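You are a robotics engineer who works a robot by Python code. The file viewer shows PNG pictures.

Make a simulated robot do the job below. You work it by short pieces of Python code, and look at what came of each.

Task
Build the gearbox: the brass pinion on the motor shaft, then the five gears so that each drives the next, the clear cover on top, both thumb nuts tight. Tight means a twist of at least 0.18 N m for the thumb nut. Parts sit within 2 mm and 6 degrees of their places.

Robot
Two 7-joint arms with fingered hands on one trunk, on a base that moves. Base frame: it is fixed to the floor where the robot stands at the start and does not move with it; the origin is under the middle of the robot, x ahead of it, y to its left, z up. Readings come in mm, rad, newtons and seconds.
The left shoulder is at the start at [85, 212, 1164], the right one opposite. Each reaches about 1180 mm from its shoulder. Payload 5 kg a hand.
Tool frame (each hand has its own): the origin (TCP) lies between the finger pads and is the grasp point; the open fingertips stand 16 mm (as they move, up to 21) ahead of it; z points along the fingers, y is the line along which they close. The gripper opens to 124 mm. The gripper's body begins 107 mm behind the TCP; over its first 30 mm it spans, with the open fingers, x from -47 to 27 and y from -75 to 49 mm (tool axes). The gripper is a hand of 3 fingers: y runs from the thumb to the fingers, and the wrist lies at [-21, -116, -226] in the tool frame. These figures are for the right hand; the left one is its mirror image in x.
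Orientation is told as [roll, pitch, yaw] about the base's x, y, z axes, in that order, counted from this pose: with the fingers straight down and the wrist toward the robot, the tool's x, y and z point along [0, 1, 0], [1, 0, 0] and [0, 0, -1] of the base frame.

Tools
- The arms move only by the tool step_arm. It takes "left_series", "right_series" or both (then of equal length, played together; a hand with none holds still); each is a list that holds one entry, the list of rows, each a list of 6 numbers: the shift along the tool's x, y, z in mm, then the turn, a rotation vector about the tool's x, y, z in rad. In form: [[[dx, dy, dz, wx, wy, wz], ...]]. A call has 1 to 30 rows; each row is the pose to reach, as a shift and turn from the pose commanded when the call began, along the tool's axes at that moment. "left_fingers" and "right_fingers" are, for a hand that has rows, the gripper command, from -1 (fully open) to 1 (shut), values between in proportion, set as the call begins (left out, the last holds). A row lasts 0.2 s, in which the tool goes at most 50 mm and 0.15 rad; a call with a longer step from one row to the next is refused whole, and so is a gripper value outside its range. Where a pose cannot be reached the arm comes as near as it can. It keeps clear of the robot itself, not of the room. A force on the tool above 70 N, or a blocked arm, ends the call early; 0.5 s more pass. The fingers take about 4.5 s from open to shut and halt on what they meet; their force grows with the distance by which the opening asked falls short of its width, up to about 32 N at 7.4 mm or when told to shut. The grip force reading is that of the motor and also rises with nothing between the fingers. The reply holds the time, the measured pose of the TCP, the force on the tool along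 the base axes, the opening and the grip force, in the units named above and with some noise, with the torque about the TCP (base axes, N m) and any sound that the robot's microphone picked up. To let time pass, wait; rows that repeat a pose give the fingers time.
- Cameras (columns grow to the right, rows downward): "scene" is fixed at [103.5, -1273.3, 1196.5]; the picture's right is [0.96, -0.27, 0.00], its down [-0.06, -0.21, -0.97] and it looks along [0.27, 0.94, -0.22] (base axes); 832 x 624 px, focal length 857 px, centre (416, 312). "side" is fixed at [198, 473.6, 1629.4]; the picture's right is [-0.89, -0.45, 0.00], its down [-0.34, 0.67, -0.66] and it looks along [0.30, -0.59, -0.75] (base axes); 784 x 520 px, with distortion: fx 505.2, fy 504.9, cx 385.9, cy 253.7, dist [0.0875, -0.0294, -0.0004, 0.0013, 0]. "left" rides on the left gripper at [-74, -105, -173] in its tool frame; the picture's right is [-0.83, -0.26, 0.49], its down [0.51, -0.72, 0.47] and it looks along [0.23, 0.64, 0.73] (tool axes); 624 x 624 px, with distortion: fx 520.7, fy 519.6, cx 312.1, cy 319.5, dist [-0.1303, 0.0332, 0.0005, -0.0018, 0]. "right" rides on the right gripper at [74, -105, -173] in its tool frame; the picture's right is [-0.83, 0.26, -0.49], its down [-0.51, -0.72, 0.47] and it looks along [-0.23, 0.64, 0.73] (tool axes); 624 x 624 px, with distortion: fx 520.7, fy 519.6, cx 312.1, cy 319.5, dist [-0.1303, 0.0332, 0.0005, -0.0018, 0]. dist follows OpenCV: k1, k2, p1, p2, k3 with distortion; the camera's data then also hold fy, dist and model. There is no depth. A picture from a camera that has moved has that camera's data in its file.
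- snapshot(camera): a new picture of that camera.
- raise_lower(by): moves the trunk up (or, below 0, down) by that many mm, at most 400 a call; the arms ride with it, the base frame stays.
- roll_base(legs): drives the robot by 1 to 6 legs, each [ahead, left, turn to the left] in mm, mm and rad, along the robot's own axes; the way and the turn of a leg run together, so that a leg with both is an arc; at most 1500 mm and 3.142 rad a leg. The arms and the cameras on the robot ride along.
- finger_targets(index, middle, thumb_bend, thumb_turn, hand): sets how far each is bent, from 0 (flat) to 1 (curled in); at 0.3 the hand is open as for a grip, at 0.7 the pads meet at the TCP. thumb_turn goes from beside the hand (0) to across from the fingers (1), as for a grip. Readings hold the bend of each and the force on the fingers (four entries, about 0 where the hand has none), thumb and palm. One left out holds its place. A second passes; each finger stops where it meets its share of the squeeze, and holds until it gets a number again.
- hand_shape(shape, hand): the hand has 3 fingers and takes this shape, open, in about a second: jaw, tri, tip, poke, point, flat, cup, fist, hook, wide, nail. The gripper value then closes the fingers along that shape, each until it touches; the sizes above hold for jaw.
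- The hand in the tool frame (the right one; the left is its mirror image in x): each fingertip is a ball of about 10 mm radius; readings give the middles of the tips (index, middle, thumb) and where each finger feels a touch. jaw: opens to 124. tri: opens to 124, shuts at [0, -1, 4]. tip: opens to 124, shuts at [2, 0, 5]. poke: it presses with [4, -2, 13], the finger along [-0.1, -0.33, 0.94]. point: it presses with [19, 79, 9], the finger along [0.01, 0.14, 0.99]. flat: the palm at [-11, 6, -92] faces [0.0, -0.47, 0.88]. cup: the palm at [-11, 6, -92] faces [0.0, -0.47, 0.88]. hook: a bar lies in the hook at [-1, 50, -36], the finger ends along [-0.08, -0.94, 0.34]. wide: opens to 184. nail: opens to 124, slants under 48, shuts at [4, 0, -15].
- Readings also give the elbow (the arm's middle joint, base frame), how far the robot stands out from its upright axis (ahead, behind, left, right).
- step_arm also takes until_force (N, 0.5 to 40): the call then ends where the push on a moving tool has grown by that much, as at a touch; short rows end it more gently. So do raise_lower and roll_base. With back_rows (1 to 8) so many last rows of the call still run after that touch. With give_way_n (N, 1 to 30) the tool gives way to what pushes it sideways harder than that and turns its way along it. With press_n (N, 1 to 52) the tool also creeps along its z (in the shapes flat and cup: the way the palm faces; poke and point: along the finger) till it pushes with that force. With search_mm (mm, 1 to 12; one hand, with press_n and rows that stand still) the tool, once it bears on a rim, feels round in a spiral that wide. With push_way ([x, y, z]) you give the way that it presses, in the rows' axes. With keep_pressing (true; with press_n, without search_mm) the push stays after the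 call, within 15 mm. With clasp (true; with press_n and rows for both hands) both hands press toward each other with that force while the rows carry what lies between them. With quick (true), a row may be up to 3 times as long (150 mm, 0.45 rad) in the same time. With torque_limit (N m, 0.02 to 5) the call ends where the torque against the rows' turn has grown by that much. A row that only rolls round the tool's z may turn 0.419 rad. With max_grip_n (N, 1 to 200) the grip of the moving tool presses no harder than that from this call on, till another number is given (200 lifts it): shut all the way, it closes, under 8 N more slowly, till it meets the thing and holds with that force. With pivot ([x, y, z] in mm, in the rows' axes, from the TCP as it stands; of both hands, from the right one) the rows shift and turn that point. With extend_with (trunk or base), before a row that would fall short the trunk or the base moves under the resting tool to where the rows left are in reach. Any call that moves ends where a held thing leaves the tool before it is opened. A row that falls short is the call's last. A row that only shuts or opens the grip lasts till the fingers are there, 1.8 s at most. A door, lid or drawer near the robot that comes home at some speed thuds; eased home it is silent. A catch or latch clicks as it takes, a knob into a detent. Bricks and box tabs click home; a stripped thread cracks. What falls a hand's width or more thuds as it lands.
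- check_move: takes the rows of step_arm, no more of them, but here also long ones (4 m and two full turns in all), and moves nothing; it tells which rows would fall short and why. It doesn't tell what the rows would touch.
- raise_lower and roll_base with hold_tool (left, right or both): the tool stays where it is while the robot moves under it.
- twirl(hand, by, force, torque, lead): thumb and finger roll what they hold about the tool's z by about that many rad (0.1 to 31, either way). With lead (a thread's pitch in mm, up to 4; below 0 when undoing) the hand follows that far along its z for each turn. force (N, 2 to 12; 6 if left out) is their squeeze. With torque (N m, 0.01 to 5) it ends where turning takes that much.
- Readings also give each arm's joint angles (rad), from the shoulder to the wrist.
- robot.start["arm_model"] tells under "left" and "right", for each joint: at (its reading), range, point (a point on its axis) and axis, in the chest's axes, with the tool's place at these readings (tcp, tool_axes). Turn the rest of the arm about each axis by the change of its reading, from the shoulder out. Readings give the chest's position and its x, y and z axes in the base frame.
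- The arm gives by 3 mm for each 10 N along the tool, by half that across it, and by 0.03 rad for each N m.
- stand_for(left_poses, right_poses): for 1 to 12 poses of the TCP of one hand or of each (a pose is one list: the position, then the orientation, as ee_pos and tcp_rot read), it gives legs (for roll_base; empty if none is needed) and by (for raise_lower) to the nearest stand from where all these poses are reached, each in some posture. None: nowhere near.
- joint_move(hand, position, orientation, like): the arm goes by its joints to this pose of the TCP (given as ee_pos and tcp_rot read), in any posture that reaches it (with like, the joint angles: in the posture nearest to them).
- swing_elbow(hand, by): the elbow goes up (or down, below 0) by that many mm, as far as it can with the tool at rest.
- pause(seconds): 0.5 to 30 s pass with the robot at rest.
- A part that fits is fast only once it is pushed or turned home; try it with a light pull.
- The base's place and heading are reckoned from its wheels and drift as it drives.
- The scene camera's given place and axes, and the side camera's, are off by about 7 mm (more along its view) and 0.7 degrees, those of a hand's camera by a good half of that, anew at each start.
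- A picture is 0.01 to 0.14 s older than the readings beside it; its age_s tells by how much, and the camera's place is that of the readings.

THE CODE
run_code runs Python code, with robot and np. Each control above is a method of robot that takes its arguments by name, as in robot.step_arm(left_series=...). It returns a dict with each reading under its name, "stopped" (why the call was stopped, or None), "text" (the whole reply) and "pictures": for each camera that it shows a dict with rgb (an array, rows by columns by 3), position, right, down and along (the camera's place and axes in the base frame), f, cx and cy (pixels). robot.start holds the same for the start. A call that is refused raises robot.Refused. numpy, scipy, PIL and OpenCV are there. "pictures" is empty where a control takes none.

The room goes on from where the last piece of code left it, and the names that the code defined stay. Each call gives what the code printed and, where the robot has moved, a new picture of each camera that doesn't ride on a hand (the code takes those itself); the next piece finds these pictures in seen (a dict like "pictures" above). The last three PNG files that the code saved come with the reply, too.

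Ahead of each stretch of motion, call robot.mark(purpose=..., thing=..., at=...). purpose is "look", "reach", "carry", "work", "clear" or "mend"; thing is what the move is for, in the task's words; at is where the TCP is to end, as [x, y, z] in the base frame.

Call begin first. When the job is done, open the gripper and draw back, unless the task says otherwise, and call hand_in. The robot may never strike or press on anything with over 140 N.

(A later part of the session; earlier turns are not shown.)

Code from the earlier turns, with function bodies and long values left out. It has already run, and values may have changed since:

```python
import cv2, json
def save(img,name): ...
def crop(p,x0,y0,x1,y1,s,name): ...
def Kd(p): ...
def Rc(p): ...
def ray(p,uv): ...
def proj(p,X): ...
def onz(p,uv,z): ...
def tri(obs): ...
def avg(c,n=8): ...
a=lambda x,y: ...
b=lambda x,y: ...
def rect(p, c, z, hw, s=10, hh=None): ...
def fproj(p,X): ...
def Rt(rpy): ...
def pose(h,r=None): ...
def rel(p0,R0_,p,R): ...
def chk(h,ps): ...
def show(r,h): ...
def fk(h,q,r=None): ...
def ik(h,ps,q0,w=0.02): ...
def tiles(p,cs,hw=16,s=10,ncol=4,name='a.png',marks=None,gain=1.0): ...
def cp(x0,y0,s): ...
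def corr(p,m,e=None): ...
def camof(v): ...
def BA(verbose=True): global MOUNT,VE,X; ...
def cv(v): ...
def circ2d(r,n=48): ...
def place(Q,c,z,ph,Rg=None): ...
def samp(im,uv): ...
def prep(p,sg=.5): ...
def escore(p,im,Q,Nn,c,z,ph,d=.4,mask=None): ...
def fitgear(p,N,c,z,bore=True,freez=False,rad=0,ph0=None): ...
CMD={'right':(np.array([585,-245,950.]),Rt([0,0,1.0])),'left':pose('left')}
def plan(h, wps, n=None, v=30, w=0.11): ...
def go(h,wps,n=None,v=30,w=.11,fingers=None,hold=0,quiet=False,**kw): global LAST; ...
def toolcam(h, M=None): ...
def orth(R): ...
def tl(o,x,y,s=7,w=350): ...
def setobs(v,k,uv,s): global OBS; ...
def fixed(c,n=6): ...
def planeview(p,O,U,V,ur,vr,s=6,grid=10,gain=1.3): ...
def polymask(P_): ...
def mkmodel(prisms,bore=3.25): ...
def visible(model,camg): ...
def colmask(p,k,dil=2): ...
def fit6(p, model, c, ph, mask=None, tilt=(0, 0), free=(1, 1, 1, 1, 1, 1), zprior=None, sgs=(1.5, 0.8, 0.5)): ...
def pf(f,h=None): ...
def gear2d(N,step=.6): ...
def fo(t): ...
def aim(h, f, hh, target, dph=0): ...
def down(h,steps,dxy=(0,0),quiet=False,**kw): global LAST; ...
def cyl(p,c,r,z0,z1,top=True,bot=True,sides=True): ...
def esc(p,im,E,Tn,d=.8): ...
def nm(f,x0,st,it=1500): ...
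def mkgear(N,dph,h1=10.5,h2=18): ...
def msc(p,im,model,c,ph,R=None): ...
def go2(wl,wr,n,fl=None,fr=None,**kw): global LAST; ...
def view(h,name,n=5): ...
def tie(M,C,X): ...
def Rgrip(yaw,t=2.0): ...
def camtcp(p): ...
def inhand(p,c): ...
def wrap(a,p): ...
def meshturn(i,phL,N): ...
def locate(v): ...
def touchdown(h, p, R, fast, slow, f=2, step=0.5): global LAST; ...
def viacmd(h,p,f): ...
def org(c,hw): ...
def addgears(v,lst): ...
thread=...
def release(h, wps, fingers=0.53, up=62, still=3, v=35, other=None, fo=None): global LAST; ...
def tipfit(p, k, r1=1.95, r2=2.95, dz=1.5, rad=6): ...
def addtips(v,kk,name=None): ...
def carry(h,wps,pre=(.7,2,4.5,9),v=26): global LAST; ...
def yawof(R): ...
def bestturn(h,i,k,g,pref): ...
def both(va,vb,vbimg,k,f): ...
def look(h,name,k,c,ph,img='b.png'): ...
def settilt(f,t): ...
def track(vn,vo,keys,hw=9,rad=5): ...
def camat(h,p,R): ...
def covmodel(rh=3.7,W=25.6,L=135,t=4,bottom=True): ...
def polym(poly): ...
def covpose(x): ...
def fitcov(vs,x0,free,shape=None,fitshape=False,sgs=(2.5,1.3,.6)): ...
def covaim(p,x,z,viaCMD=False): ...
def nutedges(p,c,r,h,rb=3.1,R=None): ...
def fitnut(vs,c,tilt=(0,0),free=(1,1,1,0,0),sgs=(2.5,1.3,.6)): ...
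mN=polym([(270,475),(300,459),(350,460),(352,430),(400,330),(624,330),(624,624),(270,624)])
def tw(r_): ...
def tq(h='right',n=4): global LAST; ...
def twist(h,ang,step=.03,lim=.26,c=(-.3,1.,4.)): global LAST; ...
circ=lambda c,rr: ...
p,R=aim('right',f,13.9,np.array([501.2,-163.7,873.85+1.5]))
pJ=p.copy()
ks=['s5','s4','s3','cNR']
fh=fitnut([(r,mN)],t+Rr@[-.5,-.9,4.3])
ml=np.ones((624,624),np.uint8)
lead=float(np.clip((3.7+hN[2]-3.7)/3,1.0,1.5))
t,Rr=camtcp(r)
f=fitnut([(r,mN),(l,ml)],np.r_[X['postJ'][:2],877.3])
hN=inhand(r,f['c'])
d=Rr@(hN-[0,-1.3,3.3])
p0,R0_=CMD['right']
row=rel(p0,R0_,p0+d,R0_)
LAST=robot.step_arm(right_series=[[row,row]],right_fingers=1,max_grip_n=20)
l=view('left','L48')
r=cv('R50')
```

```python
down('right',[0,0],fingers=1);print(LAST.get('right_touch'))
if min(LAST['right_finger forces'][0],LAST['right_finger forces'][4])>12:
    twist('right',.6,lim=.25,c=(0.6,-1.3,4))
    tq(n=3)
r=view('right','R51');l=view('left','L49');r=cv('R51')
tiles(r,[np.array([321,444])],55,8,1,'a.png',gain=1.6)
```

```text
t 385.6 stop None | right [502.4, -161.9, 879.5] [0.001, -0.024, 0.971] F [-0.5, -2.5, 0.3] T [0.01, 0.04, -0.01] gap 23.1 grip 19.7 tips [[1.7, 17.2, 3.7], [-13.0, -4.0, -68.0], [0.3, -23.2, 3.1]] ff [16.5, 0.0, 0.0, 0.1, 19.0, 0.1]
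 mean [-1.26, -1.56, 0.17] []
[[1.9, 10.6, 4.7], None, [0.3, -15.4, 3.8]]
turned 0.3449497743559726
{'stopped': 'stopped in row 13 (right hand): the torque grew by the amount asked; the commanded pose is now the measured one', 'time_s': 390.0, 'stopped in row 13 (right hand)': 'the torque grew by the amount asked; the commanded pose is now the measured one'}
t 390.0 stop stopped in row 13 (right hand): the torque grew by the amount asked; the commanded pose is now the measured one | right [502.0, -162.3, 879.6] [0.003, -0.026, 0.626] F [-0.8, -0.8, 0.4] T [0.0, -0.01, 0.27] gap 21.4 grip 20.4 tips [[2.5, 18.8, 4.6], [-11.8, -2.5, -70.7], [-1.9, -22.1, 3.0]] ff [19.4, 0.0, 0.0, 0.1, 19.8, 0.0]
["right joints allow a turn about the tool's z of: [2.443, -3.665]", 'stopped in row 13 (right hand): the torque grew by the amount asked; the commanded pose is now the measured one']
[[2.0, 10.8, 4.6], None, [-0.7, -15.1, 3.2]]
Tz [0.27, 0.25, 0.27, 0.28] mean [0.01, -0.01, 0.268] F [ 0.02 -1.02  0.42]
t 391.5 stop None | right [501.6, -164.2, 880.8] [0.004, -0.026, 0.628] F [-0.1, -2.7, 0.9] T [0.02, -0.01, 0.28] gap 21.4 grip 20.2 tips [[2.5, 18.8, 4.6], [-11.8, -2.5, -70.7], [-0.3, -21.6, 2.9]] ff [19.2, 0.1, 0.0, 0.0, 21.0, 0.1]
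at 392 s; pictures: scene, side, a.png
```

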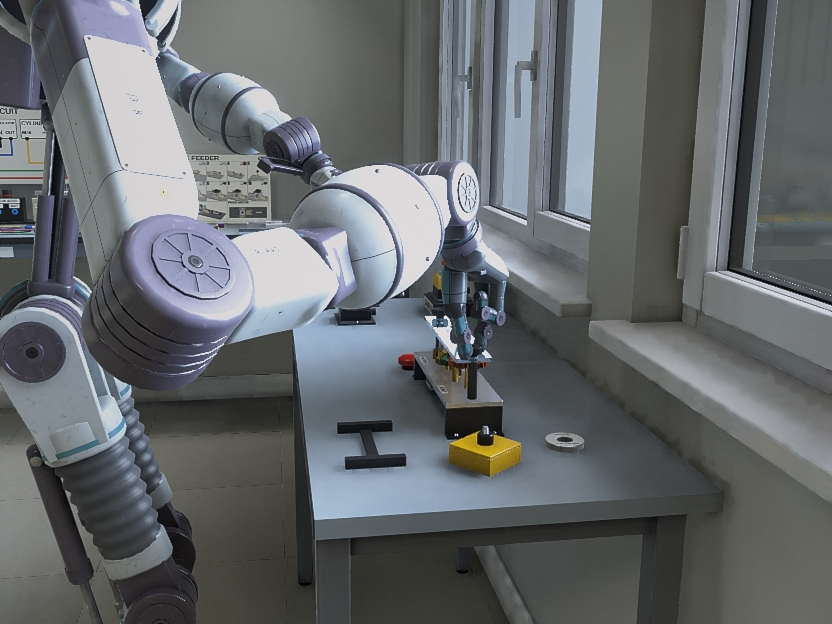

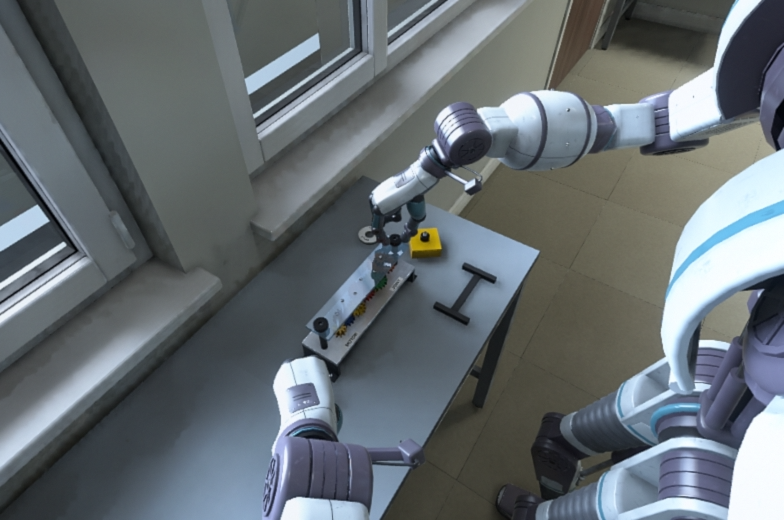

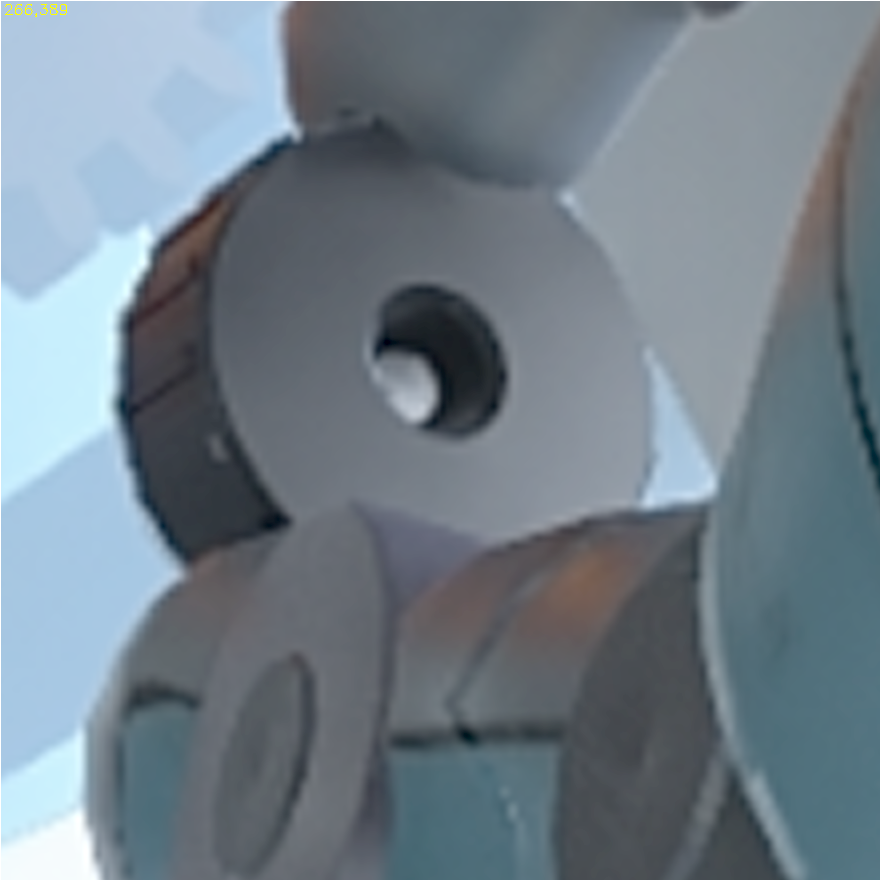

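```python
CMD['right']=(np.array([501.9,-162.8,880.0]),pose('right')[1]);CMD['left']=pose('left')
robot.mark(purpose='clear',thing='second thumb nut',at=[400.,-215.,975.])
down('right',[0],fingers=0.3)
release('right',[(np.array([400.,-215,975]),CMD['right'][1])],fingers=-1,up=45,still=0,v=25,other=[(CMD['left'][0]+[-40,10,25],CMD['left'][1])],fo=-1)
r=view('right','R52');l=view('left','L50');r=cv('R52');l=cv('L50')
crop(r,0,0,624,624,2,'a.png');crop(l,0,0,624,624,2,'b.png')
```

```text
t 393.1 stop None | right [502.8, -163.0, 880.0] [0.006, -0.025, 0.62] F [-0.1, 0.4, 0.5] T [-0.01, -0.02, -0.02] gap 44.0 grip 0.0 tips [[1.0, 31.3, 4.9], [-12.8, -4.0, -59.1], [-0.2, -32.6, 4.0]] ff [0.0, 0.1, 0.0, 0.1, 0.0, 0.0]
 mean [-0.04, -0.55, 0.24] []
t 395.7 stop None | right [399.7, -213.0, 975.1] [0.004, -0.029, 0.621] F [-0.4, 0.5, 0.1] T [0.01, -0.04, 0.02] gap 110.7 grip 0.0 tips [[0.4, 71.5, 2.9], [-12.8, -4.2, -57.3], [-0.4, -73.3, 2.5]] ff [0.0, 0.1, 0.0, 0.0, 0.1, 0.0]
t 395.7 stop None | left [385.1, 259.0, 975.4] [0.005, -0.209, -0.733] F [-0.1, 0.2, 0.4] T [0.04, 0.02, -0.02] gap 118.2 grip 0.0 tips [[-0.8, 65.5, 4.7], [11.8, -3.2, -56.7], [0.1, -72.8, 2.3]] ff [0.0, 0.0, 0.0, 0.0, 0.1, 0.1]
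at 400 s; pictures: scene, side, a.png, b.png
```

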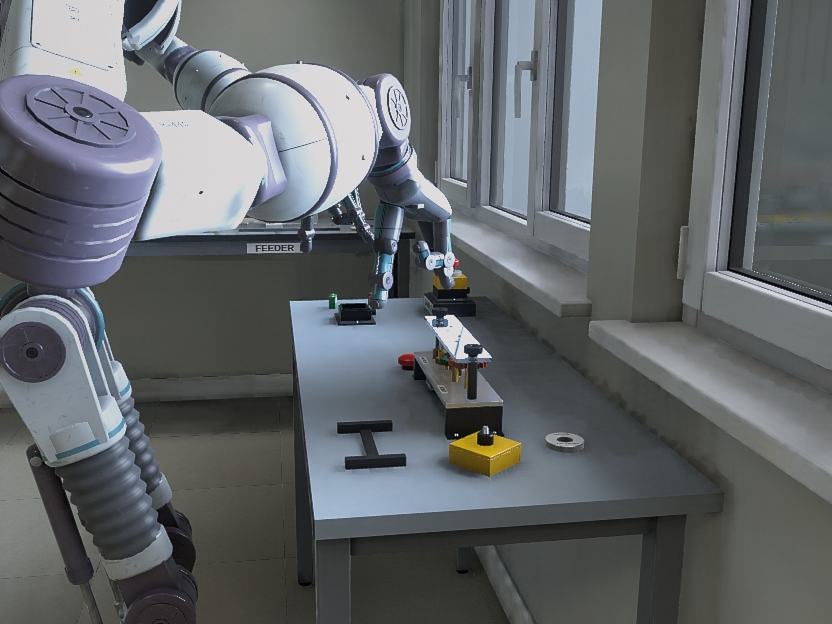

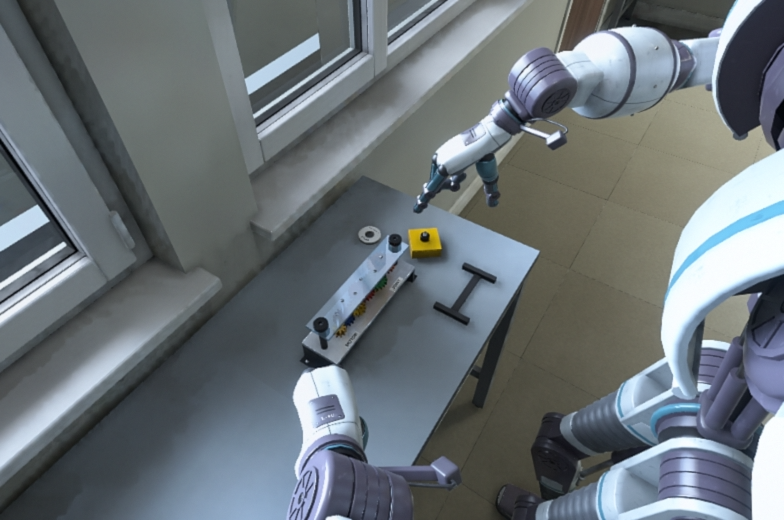

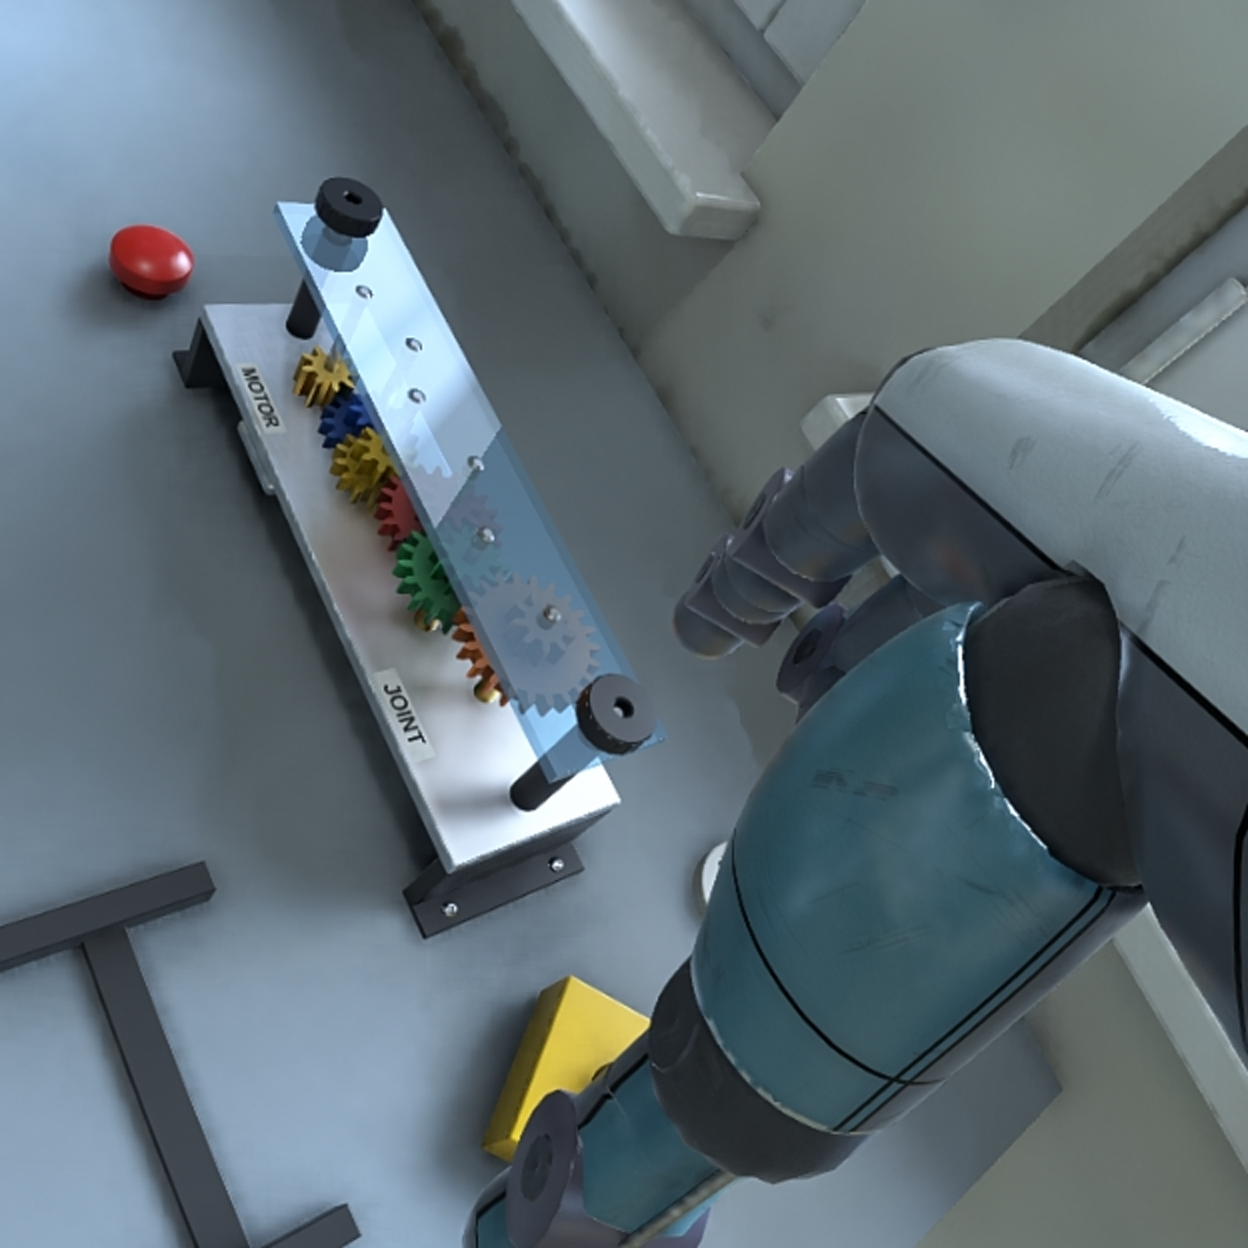

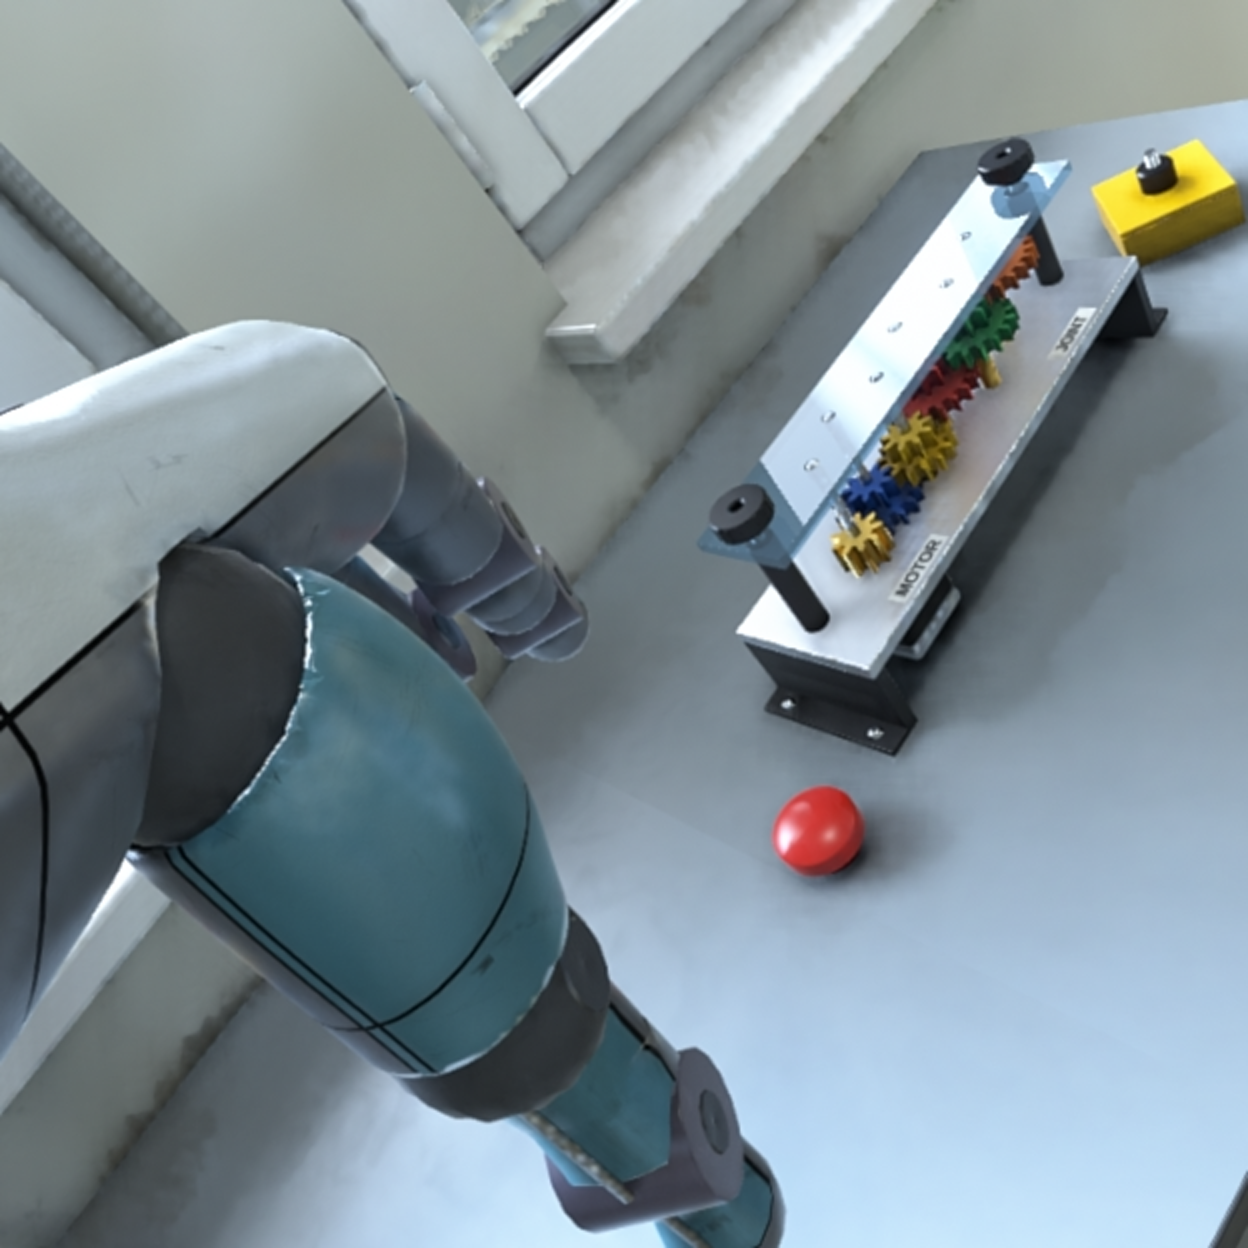

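```python
h2=lambda x,y:(x/2-.5,y/2-.5)
for k,uv in dict(s0=(365,291),s1=(415,343),s2=(418,394),s3=(476,462),s4=(488,534),s5=(553,613),cNL=(205,305),cNR=(448,868),cFR=(621,800)).items(): setobs('R52',k,h2(*uv),.7)
for k,uv in dict(s0=(811,465),s1=(828,415),s2=(876,377),s3=(895,326),s4=(947,282),s5=(966,235),cNL=(874,672),cNR=(1136,256)).items(): setobs('L50',k,h2(*uv),.7)
r=locate('R52');l=locate('L50')
for k in ['postM','postJ']:
    f=fitnut([(r,None),(l,None)],np.r_[X[k][:2],877.2],free=(1,1,1,1,1));print(k,X[k]);pf(f,13.9)
from PIL import Image
a=robot.start['pictures']['scene']['rgb'][240:540,270:730];b=seen['scene']['rgb'][240:540,270:730]
Image.fromarray(np.vstack([a,b]).astype(np.uint8)).resize((920,1200),Image.LANCZOS).save('a.png')
crop(r,130,150,330,380,5,'b.png')
```

```text
locate R52 [-0.04  0.58 -0.07 -0.05  0.06  0.35] res [-0.23 -0.12 -0.43  0.51 -0.38  0.87  0.79  0.16 -0.92 -0.77 -0.03 -0.75 -0.98 -0.34  3.21 -0.45 -1.89  0.47]
locate L50 [ 0.33 -0.58  0.11  0.08 -0.1  -0.08] res [ 1.32 -0.64  1.09  1.04  1.04 -0.52  0.19  0.31 -0.01  0.05 -1.37  0.31 -2.64 -1.46  0.39  0.37]
postM [527.25  80.67 873.87]
c [527.32  80.44 877.77] ph 0.0 tilt deg [1.5  3.55] sc 5.106 ('bottom', array([526.46,  80.8 , 863.9 ]))
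postJ [ 501.15 -163.49  873.85]
c [ 501.99 -163.96  877.88] ph 0.0 tilt deg [-1.4  3.6] sc 4.882 ('bottom', array([ 501.12, -164.3 ,  864.01]))
at 400 s; pictures: a.png, b.png
```

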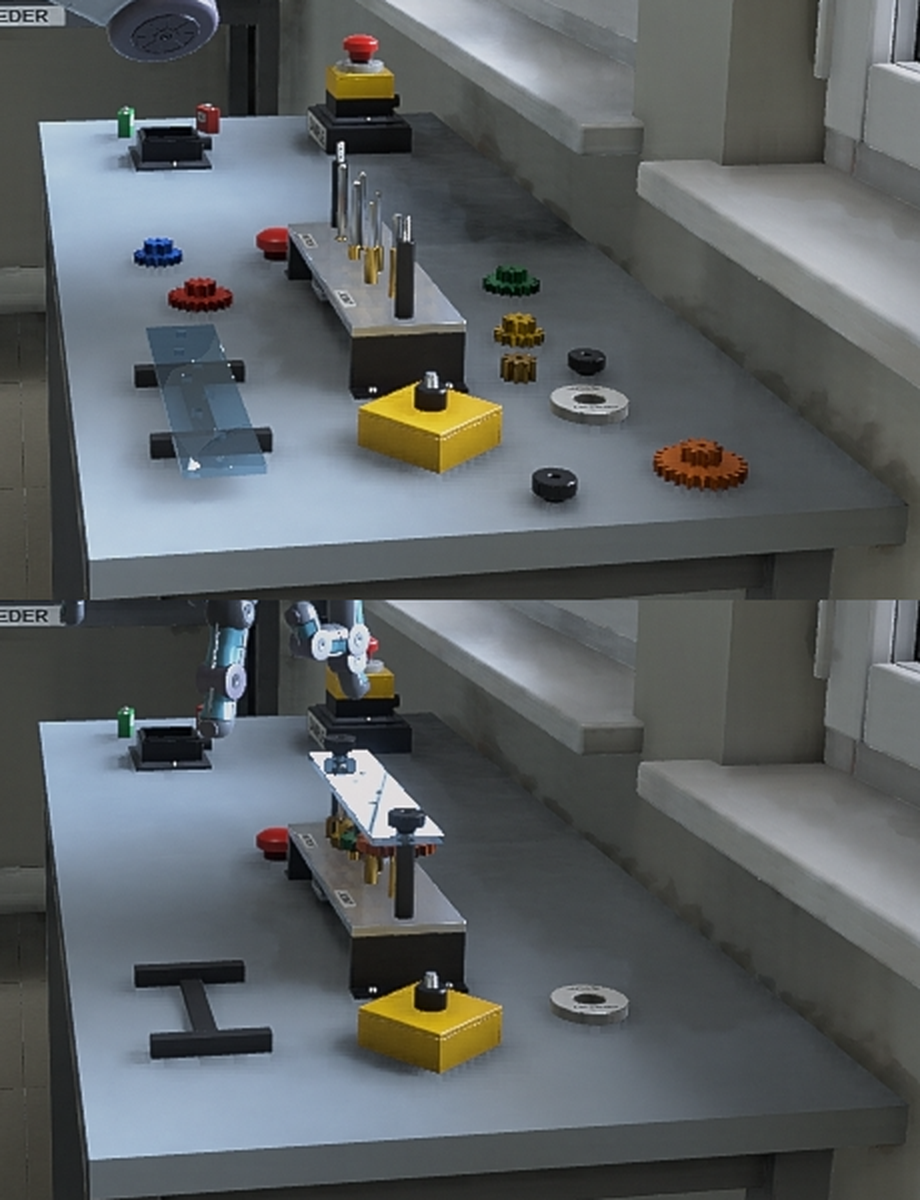

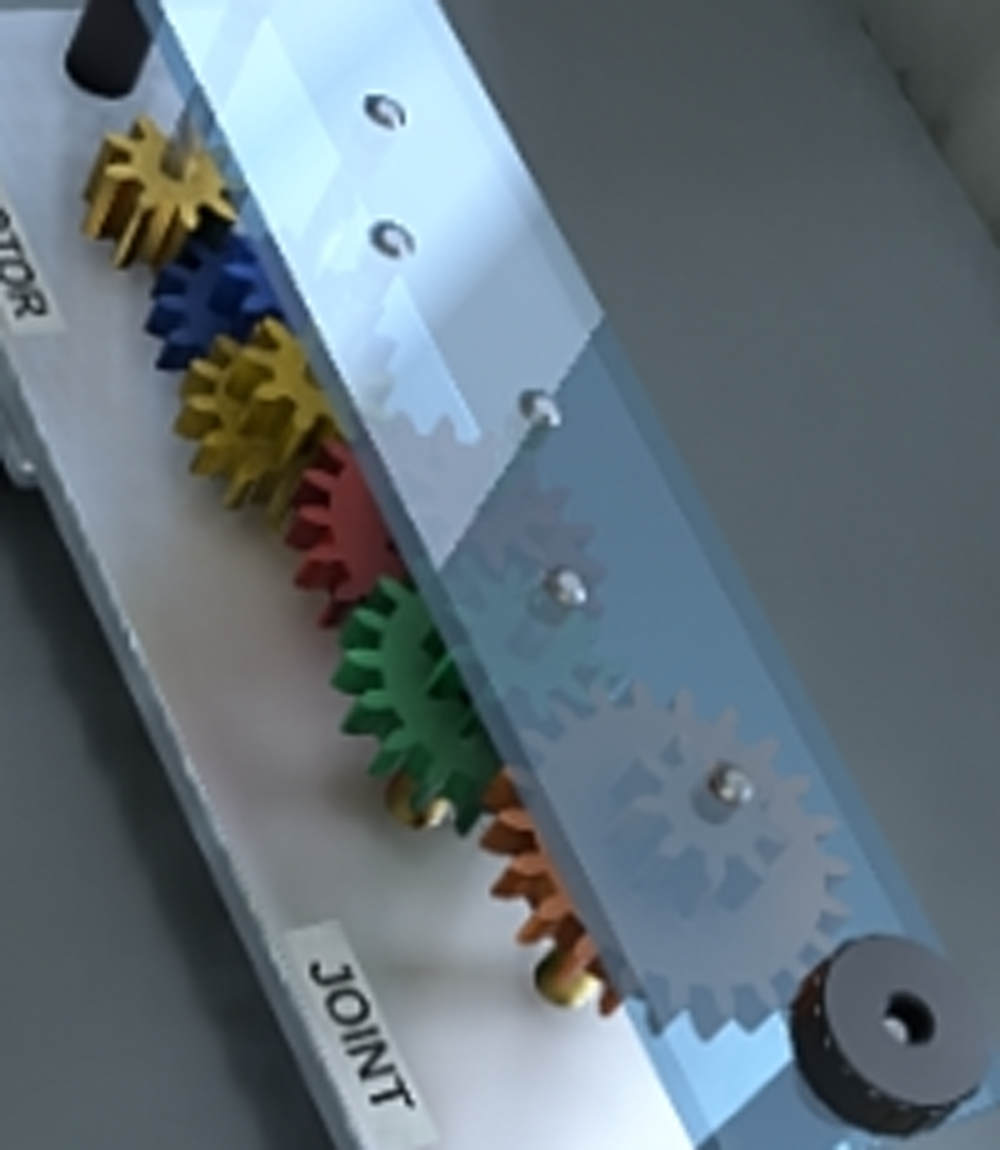

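Request:
hand_in()

```text
Handed in.
```

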